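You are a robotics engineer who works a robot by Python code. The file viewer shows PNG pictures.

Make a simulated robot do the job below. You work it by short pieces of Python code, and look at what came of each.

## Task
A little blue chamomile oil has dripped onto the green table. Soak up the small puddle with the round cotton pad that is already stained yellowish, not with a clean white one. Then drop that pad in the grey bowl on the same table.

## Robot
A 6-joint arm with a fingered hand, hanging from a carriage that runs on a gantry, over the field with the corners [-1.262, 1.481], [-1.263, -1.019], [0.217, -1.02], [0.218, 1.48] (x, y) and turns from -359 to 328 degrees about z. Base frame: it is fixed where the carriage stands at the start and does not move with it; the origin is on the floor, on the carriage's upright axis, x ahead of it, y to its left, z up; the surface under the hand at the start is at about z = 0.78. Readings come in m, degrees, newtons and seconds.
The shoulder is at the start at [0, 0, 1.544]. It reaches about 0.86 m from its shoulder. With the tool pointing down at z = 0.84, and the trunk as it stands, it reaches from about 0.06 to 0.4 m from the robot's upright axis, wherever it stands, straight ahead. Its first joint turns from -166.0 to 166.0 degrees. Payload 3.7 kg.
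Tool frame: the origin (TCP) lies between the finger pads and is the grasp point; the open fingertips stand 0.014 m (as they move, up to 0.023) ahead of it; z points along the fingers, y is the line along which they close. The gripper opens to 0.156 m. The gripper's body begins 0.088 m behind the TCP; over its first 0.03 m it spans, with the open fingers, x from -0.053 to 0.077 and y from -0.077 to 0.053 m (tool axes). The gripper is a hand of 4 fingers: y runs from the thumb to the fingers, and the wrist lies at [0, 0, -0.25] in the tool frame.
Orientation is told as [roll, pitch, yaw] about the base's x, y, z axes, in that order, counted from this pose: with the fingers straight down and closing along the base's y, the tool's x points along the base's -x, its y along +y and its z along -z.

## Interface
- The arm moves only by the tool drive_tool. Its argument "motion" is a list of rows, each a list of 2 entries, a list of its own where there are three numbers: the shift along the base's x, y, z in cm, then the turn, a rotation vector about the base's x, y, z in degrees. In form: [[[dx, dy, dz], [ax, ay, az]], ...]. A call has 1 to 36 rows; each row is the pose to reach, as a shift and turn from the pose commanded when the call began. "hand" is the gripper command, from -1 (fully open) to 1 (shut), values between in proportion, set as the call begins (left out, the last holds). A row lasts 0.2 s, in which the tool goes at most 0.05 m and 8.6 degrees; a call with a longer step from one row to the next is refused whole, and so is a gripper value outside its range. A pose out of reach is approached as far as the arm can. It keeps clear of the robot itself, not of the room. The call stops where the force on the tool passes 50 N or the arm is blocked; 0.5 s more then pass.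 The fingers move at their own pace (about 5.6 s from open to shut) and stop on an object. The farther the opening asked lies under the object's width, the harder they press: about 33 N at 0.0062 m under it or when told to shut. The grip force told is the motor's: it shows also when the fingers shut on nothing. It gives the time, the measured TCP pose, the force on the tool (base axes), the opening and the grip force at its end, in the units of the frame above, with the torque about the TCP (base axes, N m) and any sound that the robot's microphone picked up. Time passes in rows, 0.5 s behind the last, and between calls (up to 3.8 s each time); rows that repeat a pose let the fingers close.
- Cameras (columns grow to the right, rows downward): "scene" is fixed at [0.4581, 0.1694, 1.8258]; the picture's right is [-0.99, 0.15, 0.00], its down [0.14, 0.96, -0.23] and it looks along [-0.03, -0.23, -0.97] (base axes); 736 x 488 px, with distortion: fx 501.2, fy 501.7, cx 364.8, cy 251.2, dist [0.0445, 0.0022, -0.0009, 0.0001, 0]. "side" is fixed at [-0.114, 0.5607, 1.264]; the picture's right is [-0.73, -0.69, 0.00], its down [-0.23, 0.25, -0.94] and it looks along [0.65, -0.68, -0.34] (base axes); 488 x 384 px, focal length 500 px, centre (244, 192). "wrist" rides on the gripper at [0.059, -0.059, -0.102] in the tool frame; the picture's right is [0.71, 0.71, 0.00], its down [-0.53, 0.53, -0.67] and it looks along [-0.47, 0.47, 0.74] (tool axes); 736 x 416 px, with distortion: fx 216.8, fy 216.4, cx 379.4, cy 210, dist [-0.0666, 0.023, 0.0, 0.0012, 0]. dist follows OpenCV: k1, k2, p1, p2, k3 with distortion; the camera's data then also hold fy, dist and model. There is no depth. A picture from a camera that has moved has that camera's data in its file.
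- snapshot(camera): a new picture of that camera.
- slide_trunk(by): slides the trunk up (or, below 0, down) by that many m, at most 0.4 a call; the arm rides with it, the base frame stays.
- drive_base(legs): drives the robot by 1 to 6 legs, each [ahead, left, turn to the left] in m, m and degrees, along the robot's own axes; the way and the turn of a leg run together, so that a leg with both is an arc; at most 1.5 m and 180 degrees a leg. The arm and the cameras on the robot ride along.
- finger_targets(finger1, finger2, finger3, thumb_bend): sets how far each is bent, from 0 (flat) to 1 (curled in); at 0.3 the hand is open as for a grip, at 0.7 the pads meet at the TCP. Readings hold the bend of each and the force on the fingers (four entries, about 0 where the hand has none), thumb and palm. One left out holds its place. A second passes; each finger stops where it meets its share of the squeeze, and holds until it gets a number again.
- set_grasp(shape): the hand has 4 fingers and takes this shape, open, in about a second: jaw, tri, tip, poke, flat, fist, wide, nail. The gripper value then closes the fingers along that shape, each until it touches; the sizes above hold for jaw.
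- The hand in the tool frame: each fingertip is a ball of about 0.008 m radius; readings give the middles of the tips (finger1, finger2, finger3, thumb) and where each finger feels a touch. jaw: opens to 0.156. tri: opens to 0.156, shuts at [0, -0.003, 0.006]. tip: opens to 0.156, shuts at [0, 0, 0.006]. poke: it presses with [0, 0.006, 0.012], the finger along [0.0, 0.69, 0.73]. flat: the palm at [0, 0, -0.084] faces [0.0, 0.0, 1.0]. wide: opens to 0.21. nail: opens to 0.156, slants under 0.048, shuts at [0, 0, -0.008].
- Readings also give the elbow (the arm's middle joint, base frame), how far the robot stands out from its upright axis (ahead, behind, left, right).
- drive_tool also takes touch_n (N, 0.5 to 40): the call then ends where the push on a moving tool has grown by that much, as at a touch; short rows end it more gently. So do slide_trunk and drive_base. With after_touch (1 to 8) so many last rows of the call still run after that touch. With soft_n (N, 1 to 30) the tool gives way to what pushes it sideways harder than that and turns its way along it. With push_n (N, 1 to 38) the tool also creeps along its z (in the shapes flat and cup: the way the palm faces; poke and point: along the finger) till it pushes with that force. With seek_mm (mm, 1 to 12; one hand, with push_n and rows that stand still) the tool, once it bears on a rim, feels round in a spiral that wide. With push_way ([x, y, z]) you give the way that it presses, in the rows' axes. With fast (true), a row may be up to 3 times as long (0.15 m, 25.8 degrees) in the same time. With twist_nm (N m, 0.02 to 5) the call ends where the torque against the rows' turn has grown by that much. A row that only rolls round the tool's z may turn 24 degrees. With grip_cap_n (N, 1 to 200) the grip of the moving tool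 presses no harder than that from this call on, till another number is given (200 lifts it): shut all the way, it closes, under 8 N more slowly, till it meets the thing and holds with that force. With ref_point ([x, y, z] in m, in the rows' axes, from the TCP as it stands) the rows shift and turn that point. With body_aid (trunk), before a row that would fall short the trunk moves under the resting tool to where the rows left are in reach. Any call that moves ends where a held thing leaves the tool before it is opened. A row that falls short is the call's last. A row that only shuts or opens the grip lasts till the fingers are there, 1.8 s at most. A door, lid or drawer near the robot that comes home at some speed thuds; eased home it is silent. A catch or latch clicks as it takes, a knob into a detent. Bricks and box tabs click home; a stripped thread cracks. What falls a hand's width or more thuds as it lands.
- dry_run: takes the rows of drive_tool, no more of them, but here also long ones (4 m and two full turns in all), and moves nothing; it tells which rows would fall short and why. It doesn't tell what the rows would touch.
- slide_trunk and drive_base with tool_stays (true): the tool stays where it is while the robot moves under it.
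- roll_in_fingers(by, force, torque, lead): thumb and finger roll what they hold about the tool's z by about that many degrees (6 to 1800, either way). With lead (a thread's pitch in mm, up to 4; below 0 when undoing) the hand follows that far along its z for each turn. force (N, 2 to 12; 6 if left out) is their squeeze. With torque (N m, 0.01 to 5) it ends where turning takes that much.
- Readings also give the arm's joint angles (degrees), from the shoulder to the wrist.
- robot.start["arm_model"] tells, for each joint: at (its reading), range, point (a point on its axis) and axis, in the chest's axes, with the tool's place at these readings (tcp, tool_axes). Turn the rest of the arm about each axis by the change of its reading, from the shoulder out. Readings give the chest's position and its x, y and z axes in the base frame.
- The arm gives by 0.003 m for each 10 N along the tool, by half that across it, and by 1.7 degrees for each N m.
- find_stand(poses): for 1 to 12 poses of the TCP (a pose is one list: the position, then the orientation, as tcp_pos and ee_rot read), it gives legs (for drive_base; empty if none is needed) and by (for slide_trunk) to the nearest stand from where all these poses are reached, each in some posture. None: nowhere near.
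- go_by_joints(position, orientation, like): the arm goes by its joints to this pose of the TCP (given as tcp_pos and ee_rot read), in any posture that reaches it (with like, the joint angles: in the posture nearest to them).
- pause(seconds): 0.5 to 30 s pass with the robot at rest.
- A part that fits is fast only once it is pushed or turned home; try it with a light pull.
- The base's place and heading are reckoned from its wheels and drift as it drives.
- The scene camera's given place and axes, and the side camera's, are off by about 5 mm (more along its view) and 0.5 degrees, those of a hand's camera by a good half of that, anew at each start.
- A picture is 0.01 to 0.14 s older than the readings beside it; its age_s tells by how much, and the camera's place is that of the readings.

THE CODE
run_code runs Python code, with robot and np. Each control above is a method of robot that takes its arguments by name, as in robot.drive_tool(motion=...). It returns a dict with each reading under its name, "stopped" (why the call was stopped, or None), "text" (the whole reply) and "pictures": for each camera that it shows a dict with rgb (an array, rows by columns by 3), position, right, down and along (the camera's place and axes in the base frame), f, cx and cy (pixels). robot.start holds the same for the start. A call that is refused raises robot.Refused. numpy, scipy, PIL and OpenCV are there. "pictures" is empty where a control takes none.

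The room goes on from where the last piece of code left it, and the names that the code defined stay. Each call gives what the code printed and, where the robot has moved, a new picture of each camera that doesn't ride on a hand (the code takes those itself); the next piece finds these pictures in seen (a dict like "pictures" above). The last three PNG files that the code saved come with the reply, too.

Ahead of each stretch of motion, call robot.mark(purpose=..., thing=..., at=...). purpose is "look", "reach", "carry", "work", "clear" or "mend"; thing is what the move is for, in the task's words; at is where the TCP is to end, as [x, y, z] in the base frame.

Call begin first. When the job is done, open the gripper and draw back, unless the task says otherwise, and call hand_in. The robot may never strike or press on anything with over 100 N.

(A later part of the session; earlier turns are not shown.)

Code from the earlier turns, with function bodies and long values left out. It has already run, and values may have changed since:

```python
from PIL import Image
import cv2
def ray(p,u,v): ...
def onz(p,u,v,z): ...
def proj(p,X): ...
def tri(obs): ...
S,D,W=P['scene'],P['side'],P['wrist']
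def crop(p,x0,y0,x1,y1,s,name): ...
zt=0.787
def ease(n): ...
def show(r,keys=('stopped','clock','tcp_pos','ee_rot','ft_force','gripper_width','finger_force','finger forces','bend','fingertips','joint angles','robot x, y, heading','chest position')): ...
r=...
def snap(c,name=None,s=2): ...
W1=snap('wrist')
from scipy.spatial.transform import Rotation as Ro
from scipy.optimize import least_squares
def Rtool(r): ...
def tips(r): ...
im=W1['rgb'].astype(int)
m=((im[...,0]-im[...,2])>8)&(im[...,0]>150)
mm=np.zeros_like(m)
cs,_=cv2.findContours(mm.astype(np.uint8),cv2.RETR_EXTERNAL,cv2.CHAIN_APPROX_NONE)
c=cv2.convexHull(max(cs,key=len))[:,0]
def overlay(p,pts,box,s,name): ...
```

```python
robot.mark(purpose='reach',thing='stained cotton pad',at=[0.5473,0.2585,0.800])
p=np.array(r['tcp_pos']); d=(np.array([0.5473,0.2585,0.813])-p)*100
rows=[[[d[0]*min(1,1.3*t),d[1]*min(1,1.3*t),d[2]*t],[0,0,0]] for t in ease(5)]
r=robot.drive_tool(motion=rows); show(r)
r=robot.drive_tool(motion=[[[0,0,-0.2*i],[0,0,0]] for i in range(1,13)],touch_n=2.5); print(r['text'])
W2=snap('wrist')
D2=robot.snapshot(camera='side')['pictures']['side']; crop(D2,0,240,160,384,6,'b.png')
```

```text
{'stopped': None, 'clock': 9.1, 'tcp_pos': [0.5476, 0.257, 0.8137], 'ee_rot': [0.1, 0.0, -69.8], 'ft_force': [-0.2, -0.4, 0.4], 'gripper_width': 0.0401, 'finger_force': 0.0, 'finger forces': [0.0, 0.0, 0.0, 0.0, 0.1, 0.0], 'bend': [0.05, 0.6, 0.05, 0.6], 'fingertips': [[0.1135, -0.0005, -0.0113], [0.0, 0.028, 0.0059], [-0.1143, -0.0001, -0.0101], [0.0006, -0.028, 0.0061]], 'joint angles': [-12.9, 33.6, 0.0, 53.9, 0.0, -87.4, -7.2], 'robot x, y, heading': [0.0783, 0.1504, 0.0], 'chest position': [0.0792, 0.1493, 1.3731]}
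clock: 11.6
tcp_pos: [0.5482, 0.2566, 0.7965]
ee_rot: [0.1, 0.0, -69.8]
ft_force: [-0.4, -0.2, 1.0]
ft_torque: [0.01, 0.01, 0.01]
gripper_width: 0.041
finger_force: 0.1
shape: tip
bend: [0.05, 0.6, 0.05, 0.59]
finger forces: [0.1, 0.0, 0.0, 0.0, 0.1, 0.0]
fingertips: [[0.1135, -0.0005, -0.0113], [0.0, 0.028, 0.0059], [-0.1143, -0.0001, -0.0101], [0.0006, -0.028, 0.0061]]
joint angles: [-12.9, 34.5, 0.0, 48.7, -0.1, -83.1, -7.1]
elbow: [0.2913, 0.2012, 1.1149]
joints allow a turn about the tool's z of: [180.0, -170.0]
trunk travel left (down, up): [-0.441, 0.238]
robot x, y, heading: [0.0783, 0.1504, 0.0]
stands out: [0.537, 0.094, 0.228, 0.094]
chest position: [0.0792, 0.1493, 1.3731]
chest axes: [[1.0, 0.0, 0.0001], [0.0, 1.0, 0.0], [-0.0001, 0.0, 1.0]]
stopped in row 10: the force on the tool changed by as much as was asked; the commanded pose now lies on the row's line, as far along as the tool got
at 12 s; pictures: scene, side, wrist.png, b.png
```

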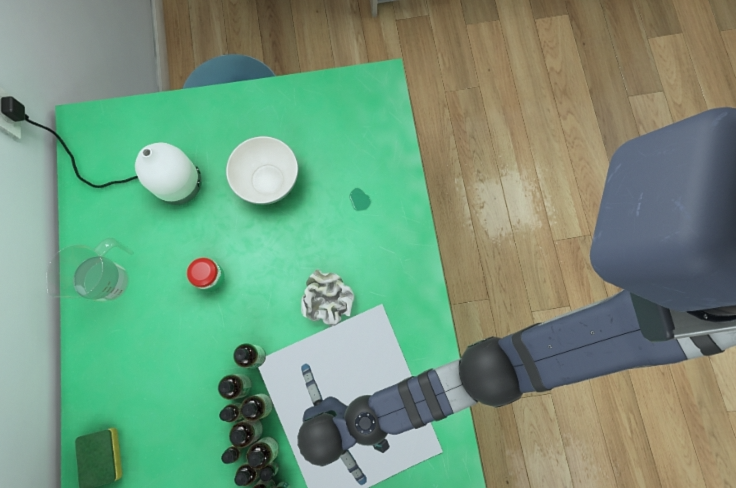

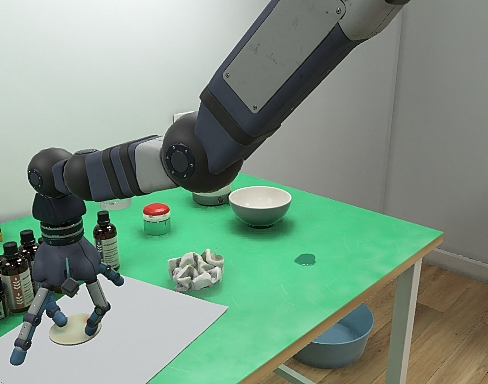

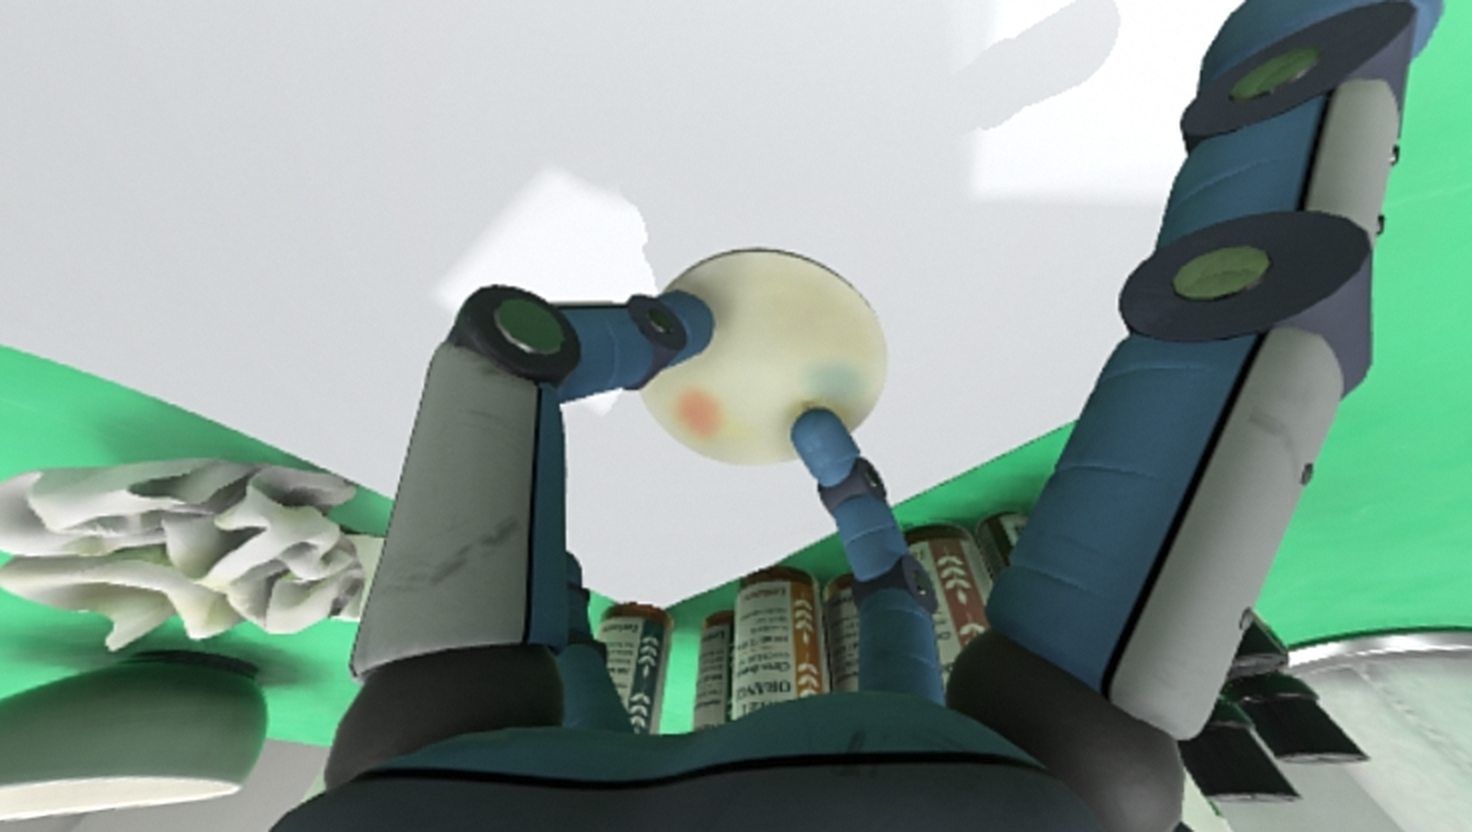

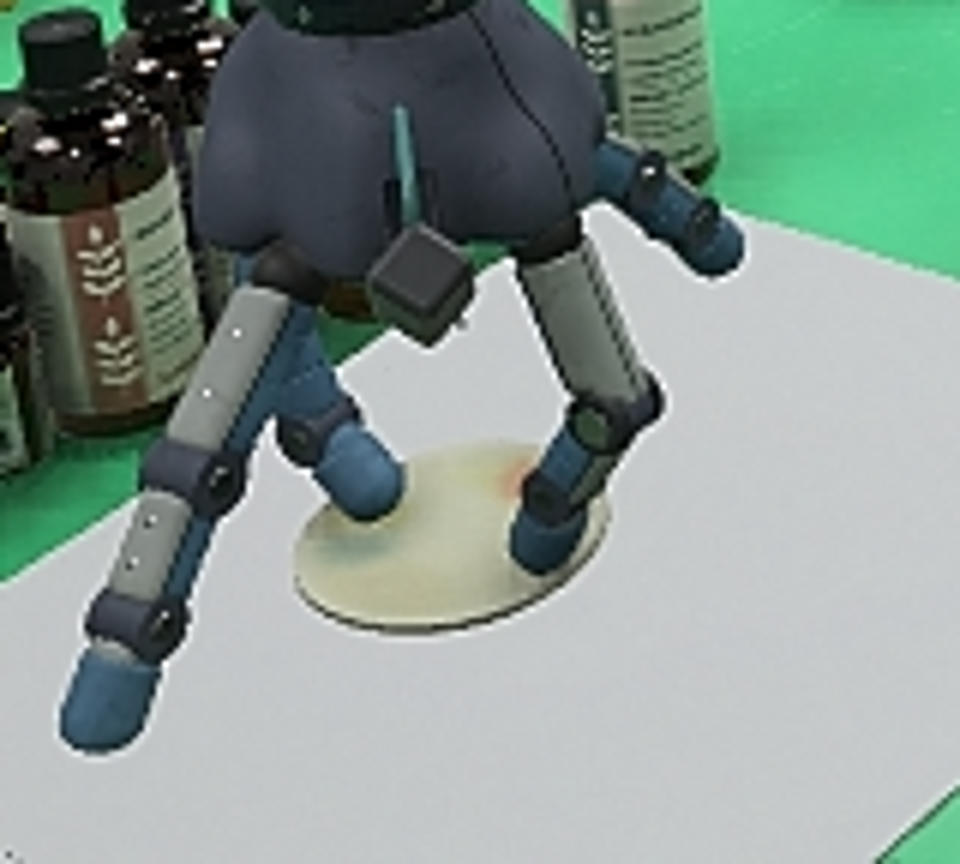

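```python
robot.mark(purpose='reach',thing='stained cotton pad',at=[0.548,0.257,0.795])
Z=[[0,0,0],[0,0,0]]
r=robot.drive_tool(motion=[Z]*2,push_n=4); show(r)
r=robot.drive_tool(motion=[Z]*3,hand=1,push_n=4,grip_cap_n=12); print(r['text'])
W3=snap('wrist')
D3=robot.snapshot(camera='side')['pictures']['side']; crop(D3,0,240,160,384,6,'b.png')
```

```text
{'stopped': None, 'clock': 12.5, 'tcp_pos': [0.548, 0.2564, 0.7963], 'ee_rot': [0.2, 0.0, -69.8], 'ft_force': [-0.4, -0.1, 5.7], 'gripper_width': 0.0389, 'finger_force': 0.1, 'finger forces': [0.1, 0.0, 0.0, 0.0, 0.1, 0.1], 'bend': [0.05, 0.6, 0.05, 0.6], 'fingertips': [[0.1135, -0.0005, -0.0113], [0.0, 0.028, 0.0059], [-0.1143, -0.0001, -0.0101], [0.0006, -0.028, 0.0061]], 'joint angles': [-12.9, 34.2, 0.0, 49.1, -0.1, -83.1, -7.1], 'robot x, y, heading': [0.0783, 0.1504, 0.0], 'chest position': [0.0794, 0.1493, 1.3732]}
clock: 15.2
tcp_pos: [0.5481, 0.2563, 0.7979]
ee_rot: [0.2, 0.0, -69.8]
ft_force: [-0.4, -0.5, 5.1]
mean force: [0.2, 0.4, 4.07]
ft_torque: [0.01, -0.01, -0.02]
gripper_width: 0.0
finger_force: 11.9
shape: tip
bend: [0.21, 0.68, 0.21, 0.7]
finger forces: [0.1, 0.0, 0.0, 0.0, 0.1, 0.0]
fingertips: [[0.0961, -0.0001, 0.0008], [-0.0009, 0.0103, 0.0071], [-0.0971, 0.0002, 0.0019], [0.0003, -0.0061, 0.0068]]
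joint angles: [-12.8, 34.4, 0.0, 48.9, -0.1, -83.1, -7.2]
elbow: [0.2936, 0.1973, 1.1157]
joints allow a turn about the tool's z of: [180.0, -160.0]
trunk travel left (down, up): [-0.441, 0.238]
robot x, y, heading: [0.0783, 0.1504, 0.0]
stands out: [0.524, 0.094, 0.21, 0.094]
chest position: [0.0794, 0.1493, 1.3731]
chest axes: [[1.0, 0.0, 0.0003], [0.0, 1.0, 0.0], [-0.0003, 0.0, 1.0]]
at 16 s; pictures: scene, side, wrist.png, b.png
```

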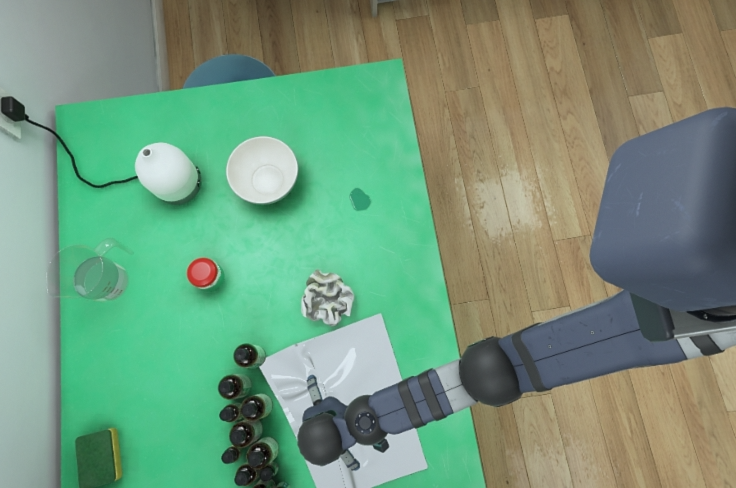

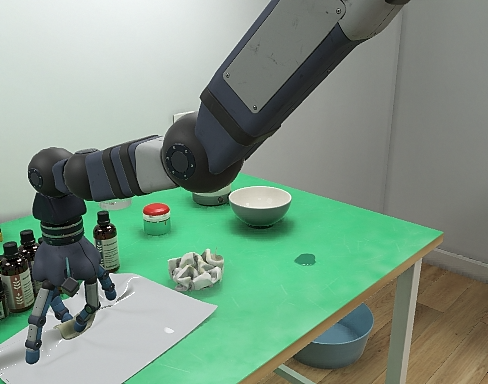

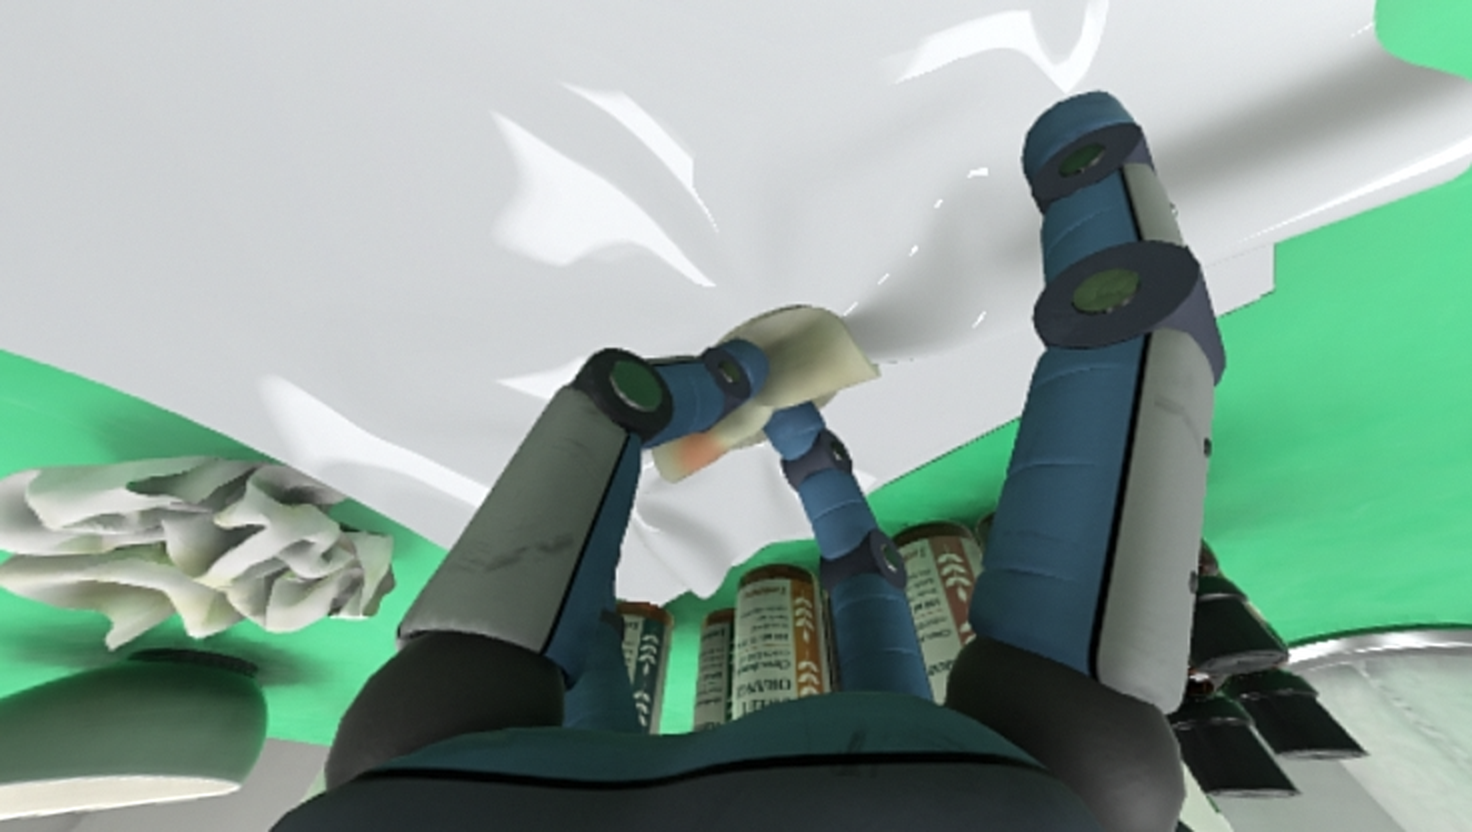

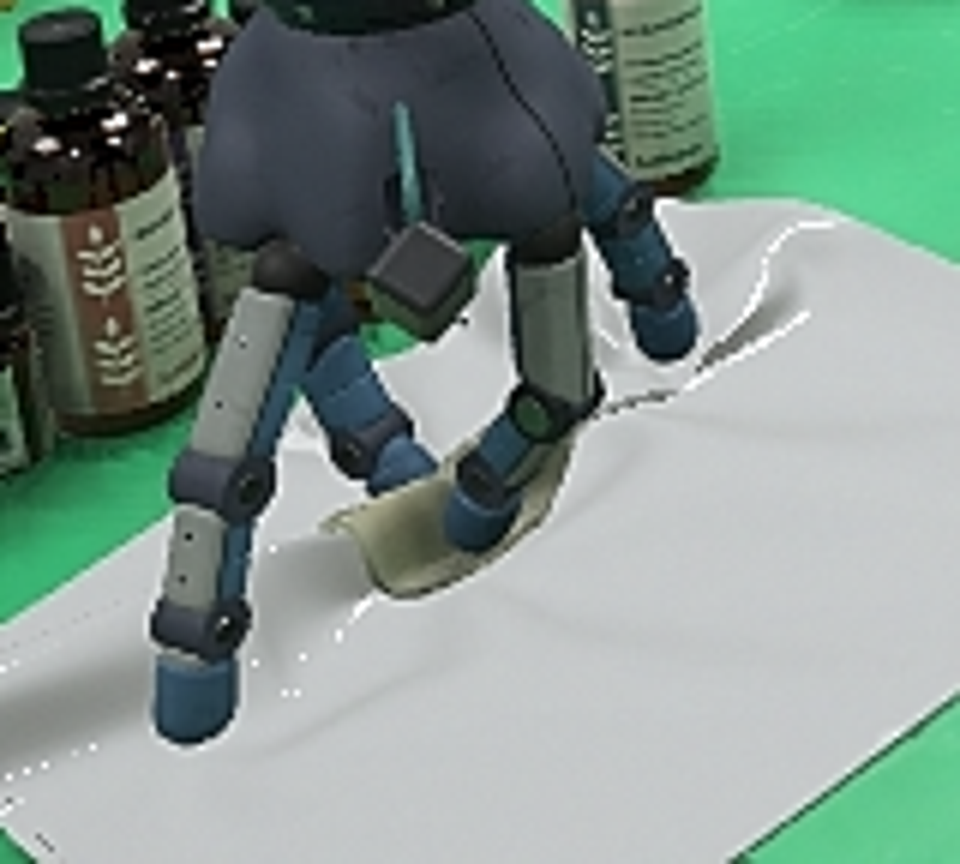

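```python
S3=seen['scene']
zt=0.782
for a,b in [((383.5,305),(381.5,314)),((442.5,451.5),(426.5,468)),((258,367),(260,367))]:
    print(onz(S,*a,zt),onz(S3,*b,zt),onz(S3,*b,zt)-onz(S,*a,zt))
def avg(c,n=6):
    ps=[robot.snapshot(camera=c)['pictures'][c] for _ in range(n)]
    p=dict(ps[-1]); p['rgb']=np.mean([q['rgb'] for q in ps],0).round().astype(np.uint8); return p
W3=avg('wrist',3); D3=avg('side',3)
crop(W3,290,120,480,280,7,'a.png')
crop(D3,30,280,140,360,12,'b.png')
crop(S3,240,290,460,488,5,'c.png')
```

```text
[0.4002 0.045  0.782 ] [0.4072 0.0629 0.782 ] [0.007  0.0179 0.    ]
[0.3313 0.3426 0.782 ] [0.3673 0.3672 0.782 ] [0.036  0.0246 0.    ]
[0.6707 0.1314 0.782 ] [0.6668 0.132  0.782 ] [-0.004   0.0006  0.    ]
at 16 s; pictures: a.png, b.png, c.png
```

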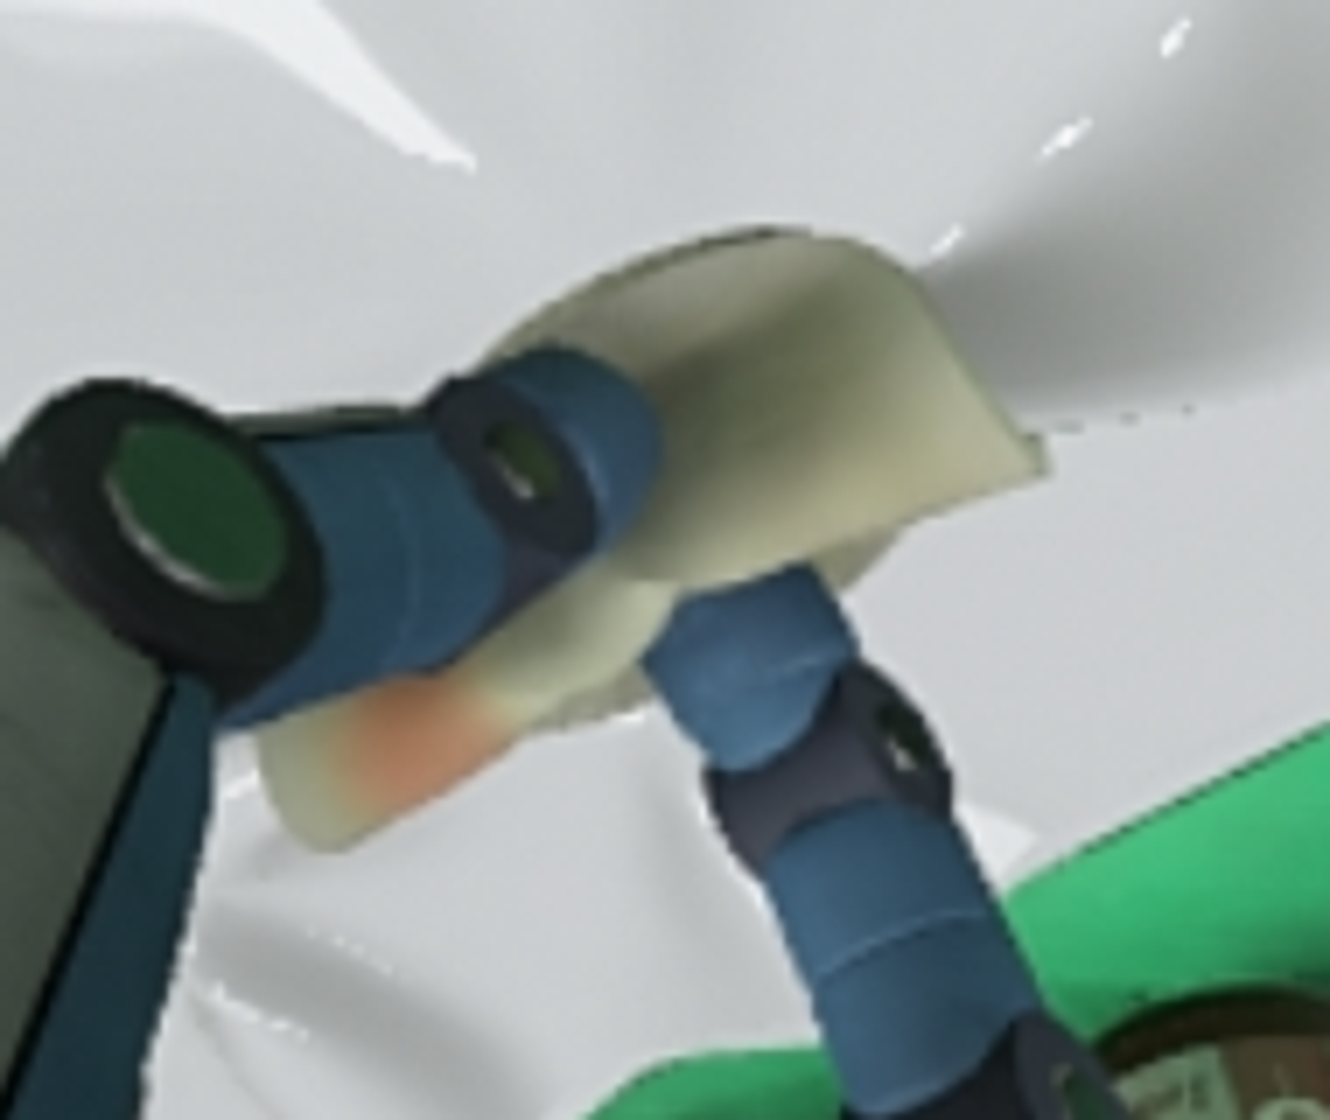

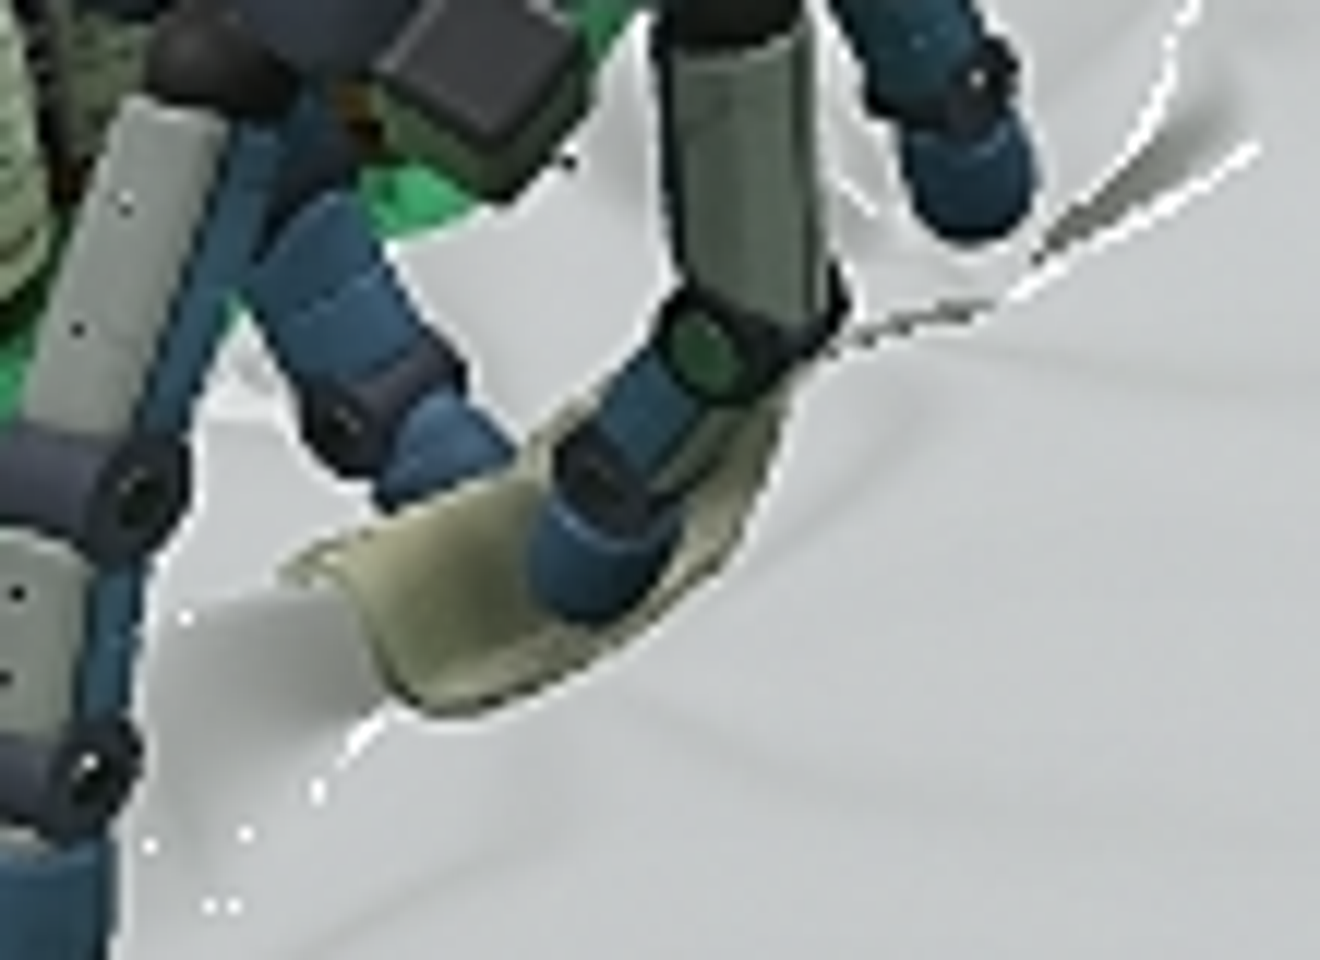

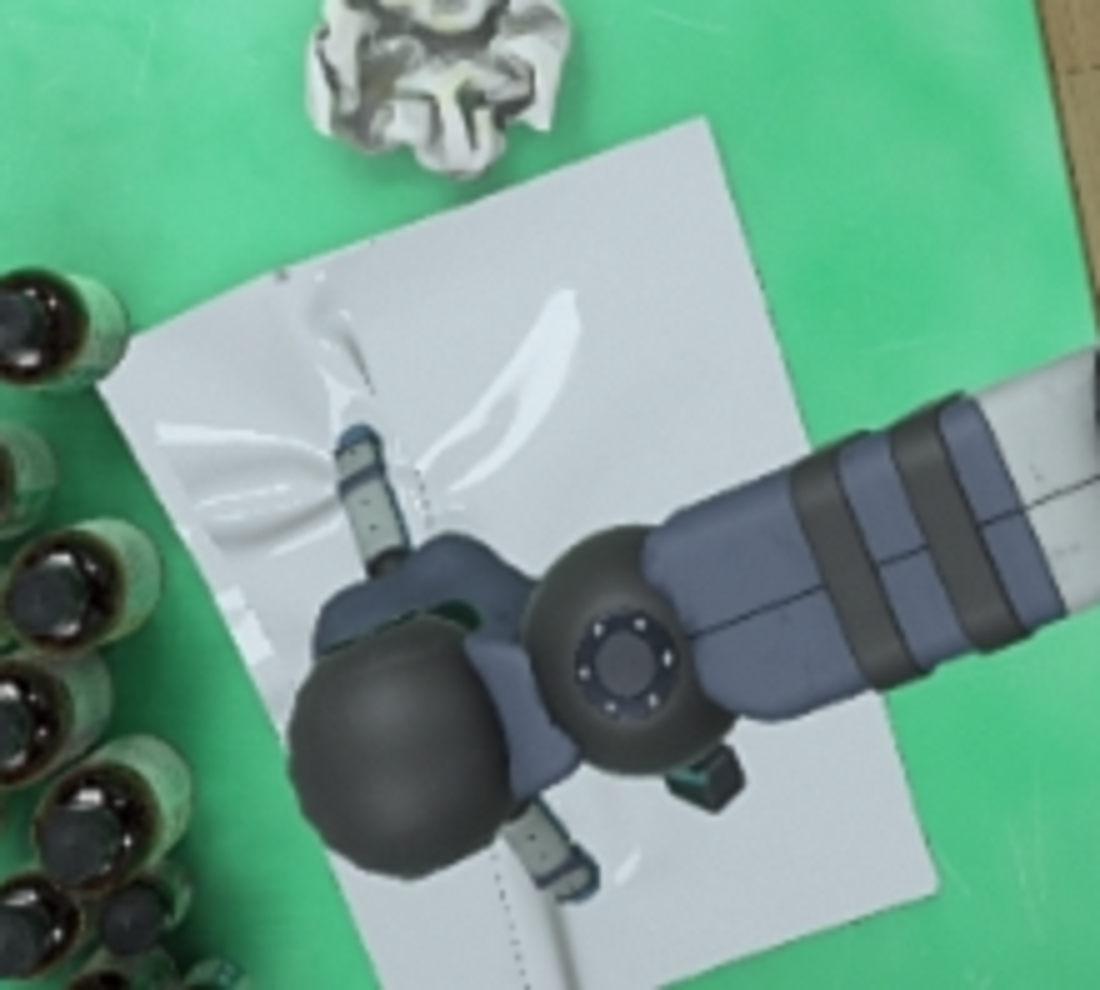

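```python
robot.mark(purpose='carry',thing='stained cotton pad',at=[0.546,0.256,0.818])
r=robot.drive_tool(motion=[[[-0.2*t,-0.07*t,2.1*t],[0,0,0]] for t in ease(4)]); print(r['text'])
W4=snap('wrist')
D4=avg('side',3); crop(D4,0,250,160,384,8,'b.png')
crop(W4,290,120,480,280,7,'a.png')
```

```text
clock: 16.8
tcp_pos: [0.5449, 0.2567, 0.8187]
ee_rot: [0.2, 0.0, -69.8]
ft_force: [0.4, -0.2, -0.3]
ft_torque: [0.04, -0.02, 0.01]
gripper_width: 0.0
finger_force: 11.4
shape: tip
bend: [0.27, 0.68, 0.27, 0.7]
finger forces: [0.1, 0.0, 0.1, 0.0, 0.0, 0.0]
fingertips: [[0.0892, -0.0002, 0.0047], [-0.0009, 0.0103, 0.0071], [-0.0886, -0.0001, 0.0037], [0.0003, -0.0061, 0.0068]]
joint angles: [-12.8, 32.5, 0.0, 56.8, -0.2, -89.1, -7.1]
elbow: [0.288, 0.1943, 1.1048]
joints allow a turn about the tool's z of: [190.0, -180.0]
trunk travel left (down, up): [-0.441, 0.238]
robot x, y, heading: [0.0783, 0.1504, 0.0]
stands out: [0.52, 0.094, 0.201, 0.094]
chest position: [0.0792, 0.1493, 1.3731]
chest axes: [[1.0, 0.0, 0.0], [0.0, 1.0, 0.0], [0.0, 0.0, 1.0]]
at 17 s; pictures: scene, side, wrist.png, b.png, a.png
```

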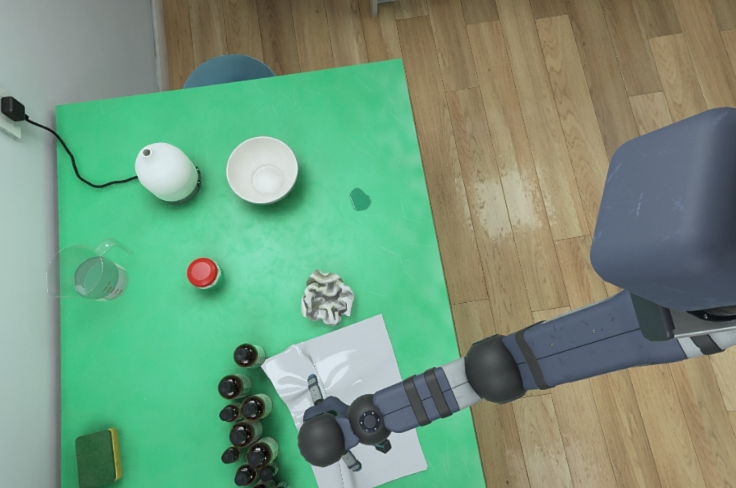

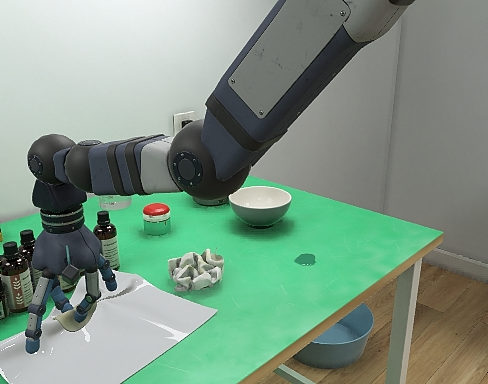

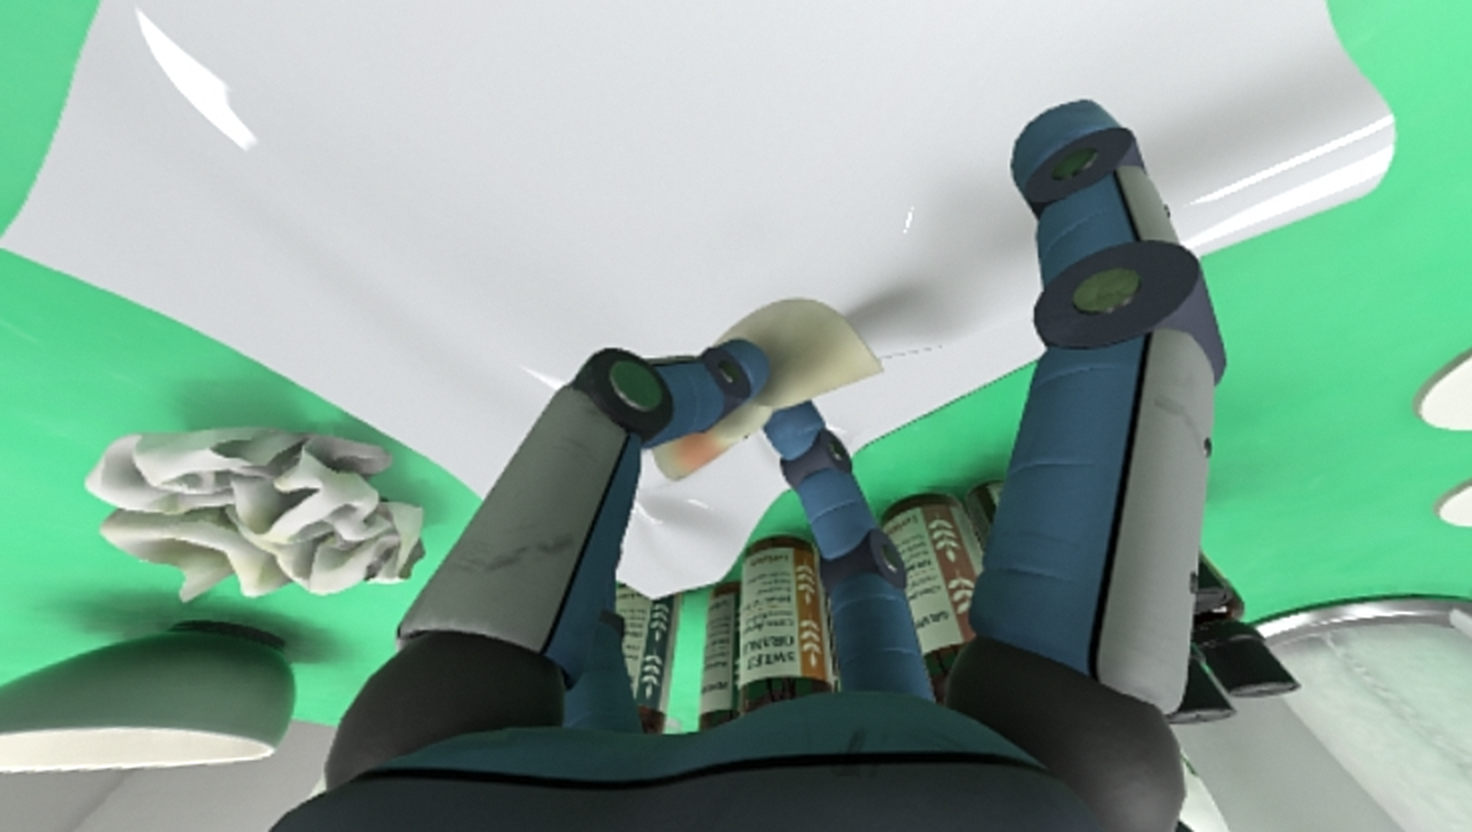

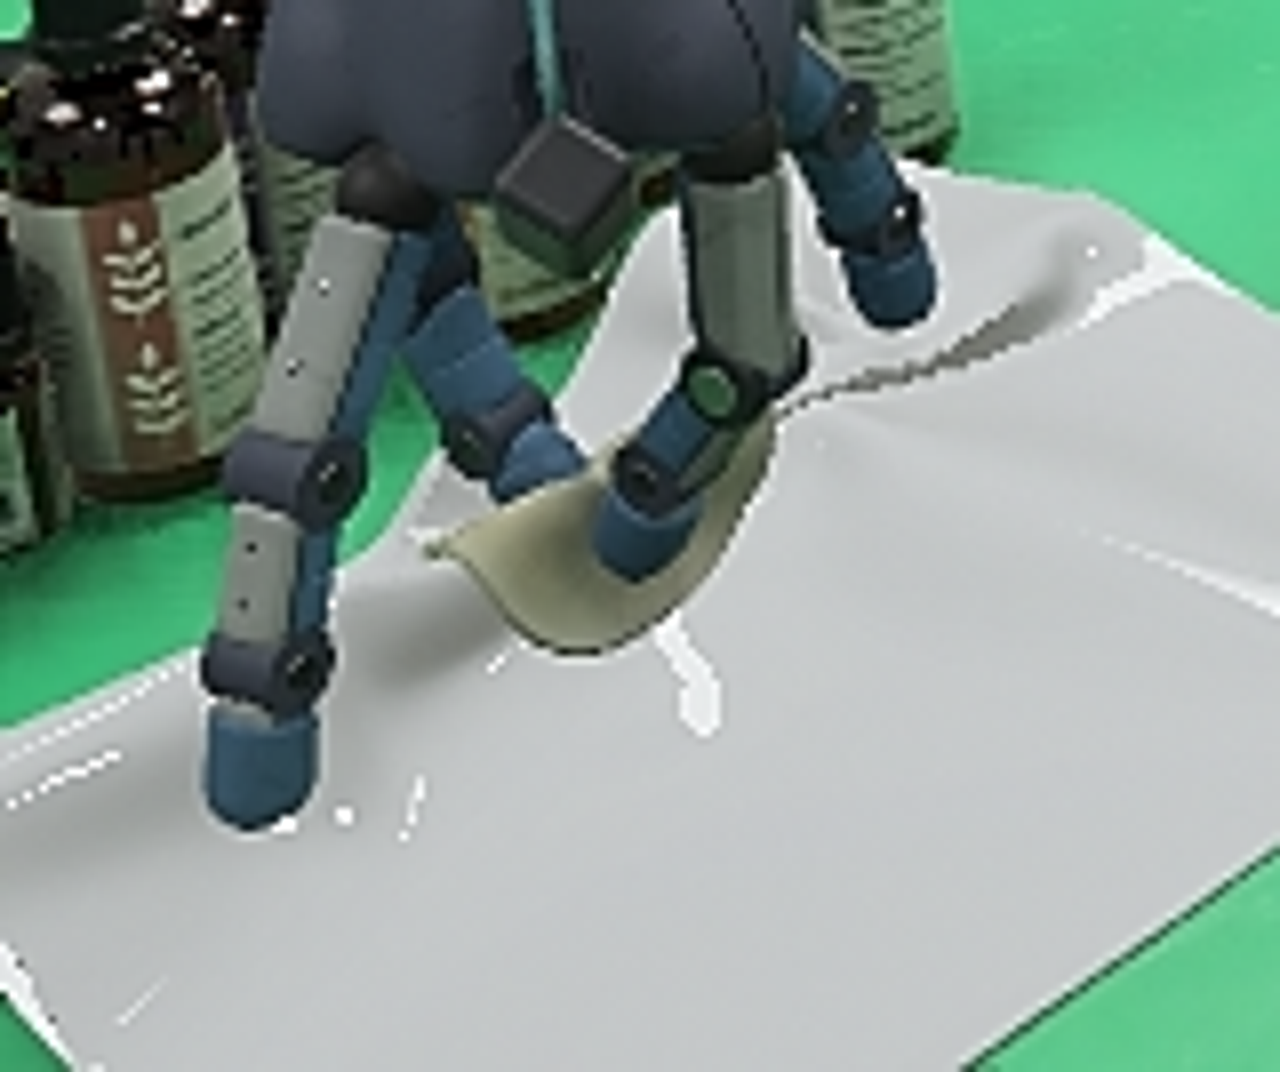

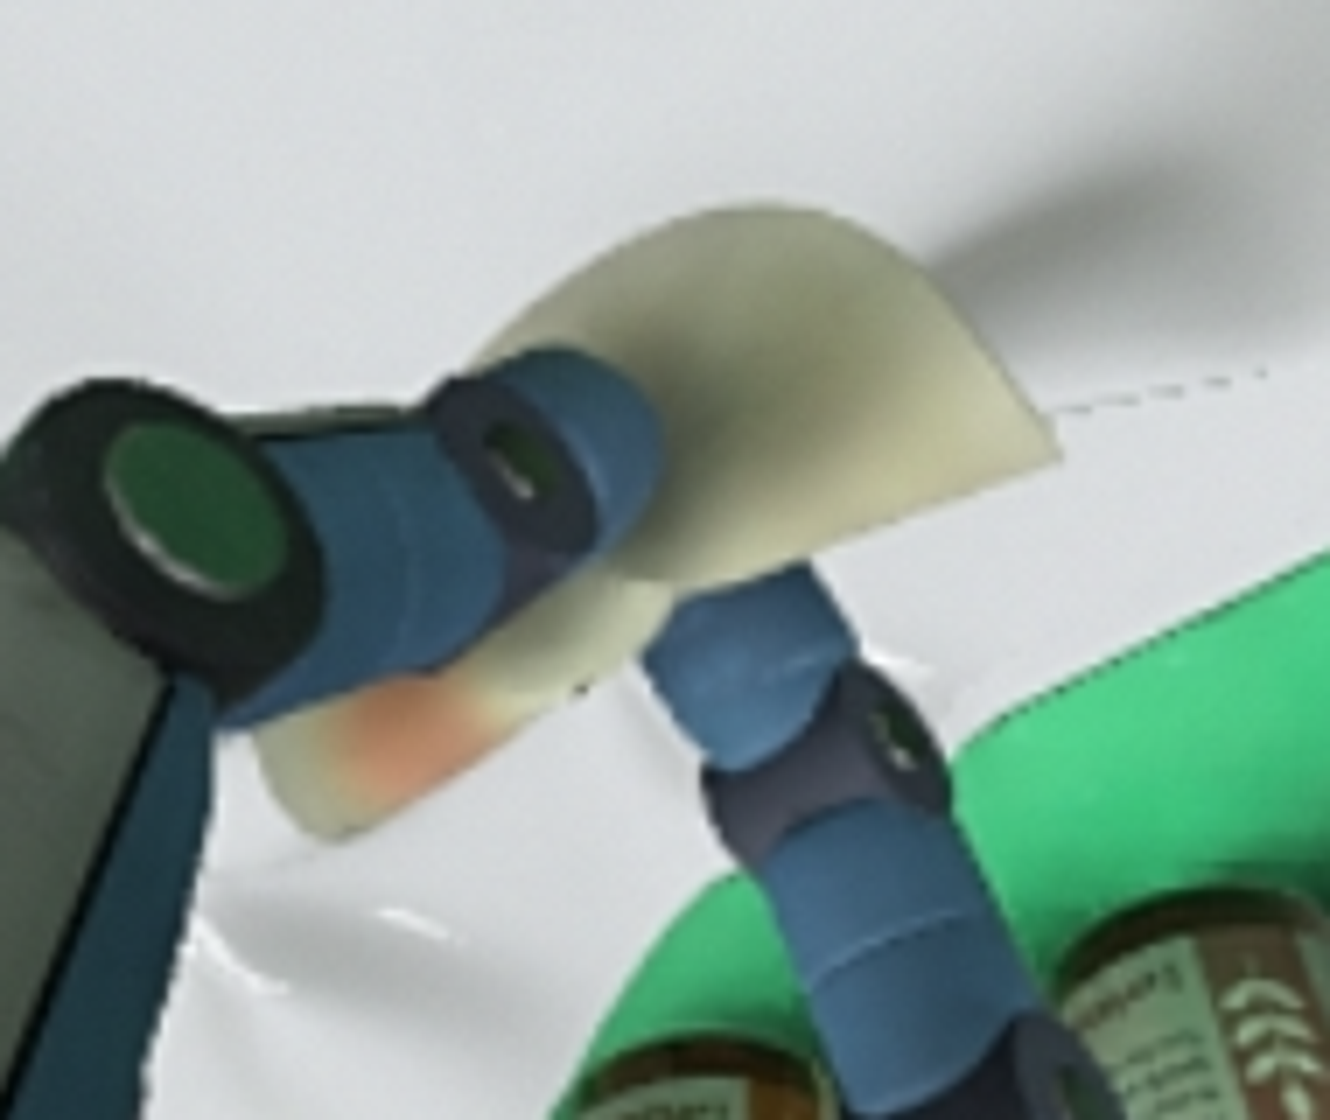

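```python
robot.mark(purpose='mend',thing='sheet caught under the stained cotton pad',at=r['tcp_pos'])
r=robot.drive_tool(motion=[Z]*2,hand=1-0.006/0.078); print(r['text'])
W5=snap('wrist')
D5=avg('side',3); crop(D5,0,250,160,384,8,'b.png')
crop(W5,290,120,480,280,7,'a.png')
```

```text
clock: 18.2
tcp_pos: [0.5445, 0.2568, 0.8183]
ee_rot: [0.1, 0.0, -69.8]
ft_force: [0.2, -0.6, 0.5]
mean force: [0.12, -0.21, -0.01]
ft_torque: [-0.02, 0.01, 0.01]
gripper_width: 0.0057
finger_force: 0.2
shape: tip
bend: [0.02, 0.68, 0.02, 0.68]
finger forces: [0.1, 0.0, 0.0, 0.0, 0.0, 0.0]
fingertips: [[0.1142, 0.0005, -0.011], [-0.0004, 0.0111, 0.0073], [-0.1152, -0.0006, -0.0114], [0.0004, -0.0115, 0.0058]]
joint angles: [-12.8, 32.6, 0.0, 56.6, -0.2, -89.1, -7.1]
elbow: [0.288, 0.1943, 1.1048]
joints allow a turn about the tool's z of: [190.0, -180.0]
trunk travel left (down, up): [-0.441, 0.238]
robot x, y, heading: [0.0783, 0.1504, 0.0]
stands out: [0.521, 0.094, 0.227, 0.094]
chest position: [0.0791, 0.1493, 1.3731]
chest axes: [[1.0, 0.0, 0.0], [0.0, 1.0, 0.0], [0.0, 0.0, 1.0]]
at 18 s; pictures: scene, side, wrist.png, b.png, a.png
```

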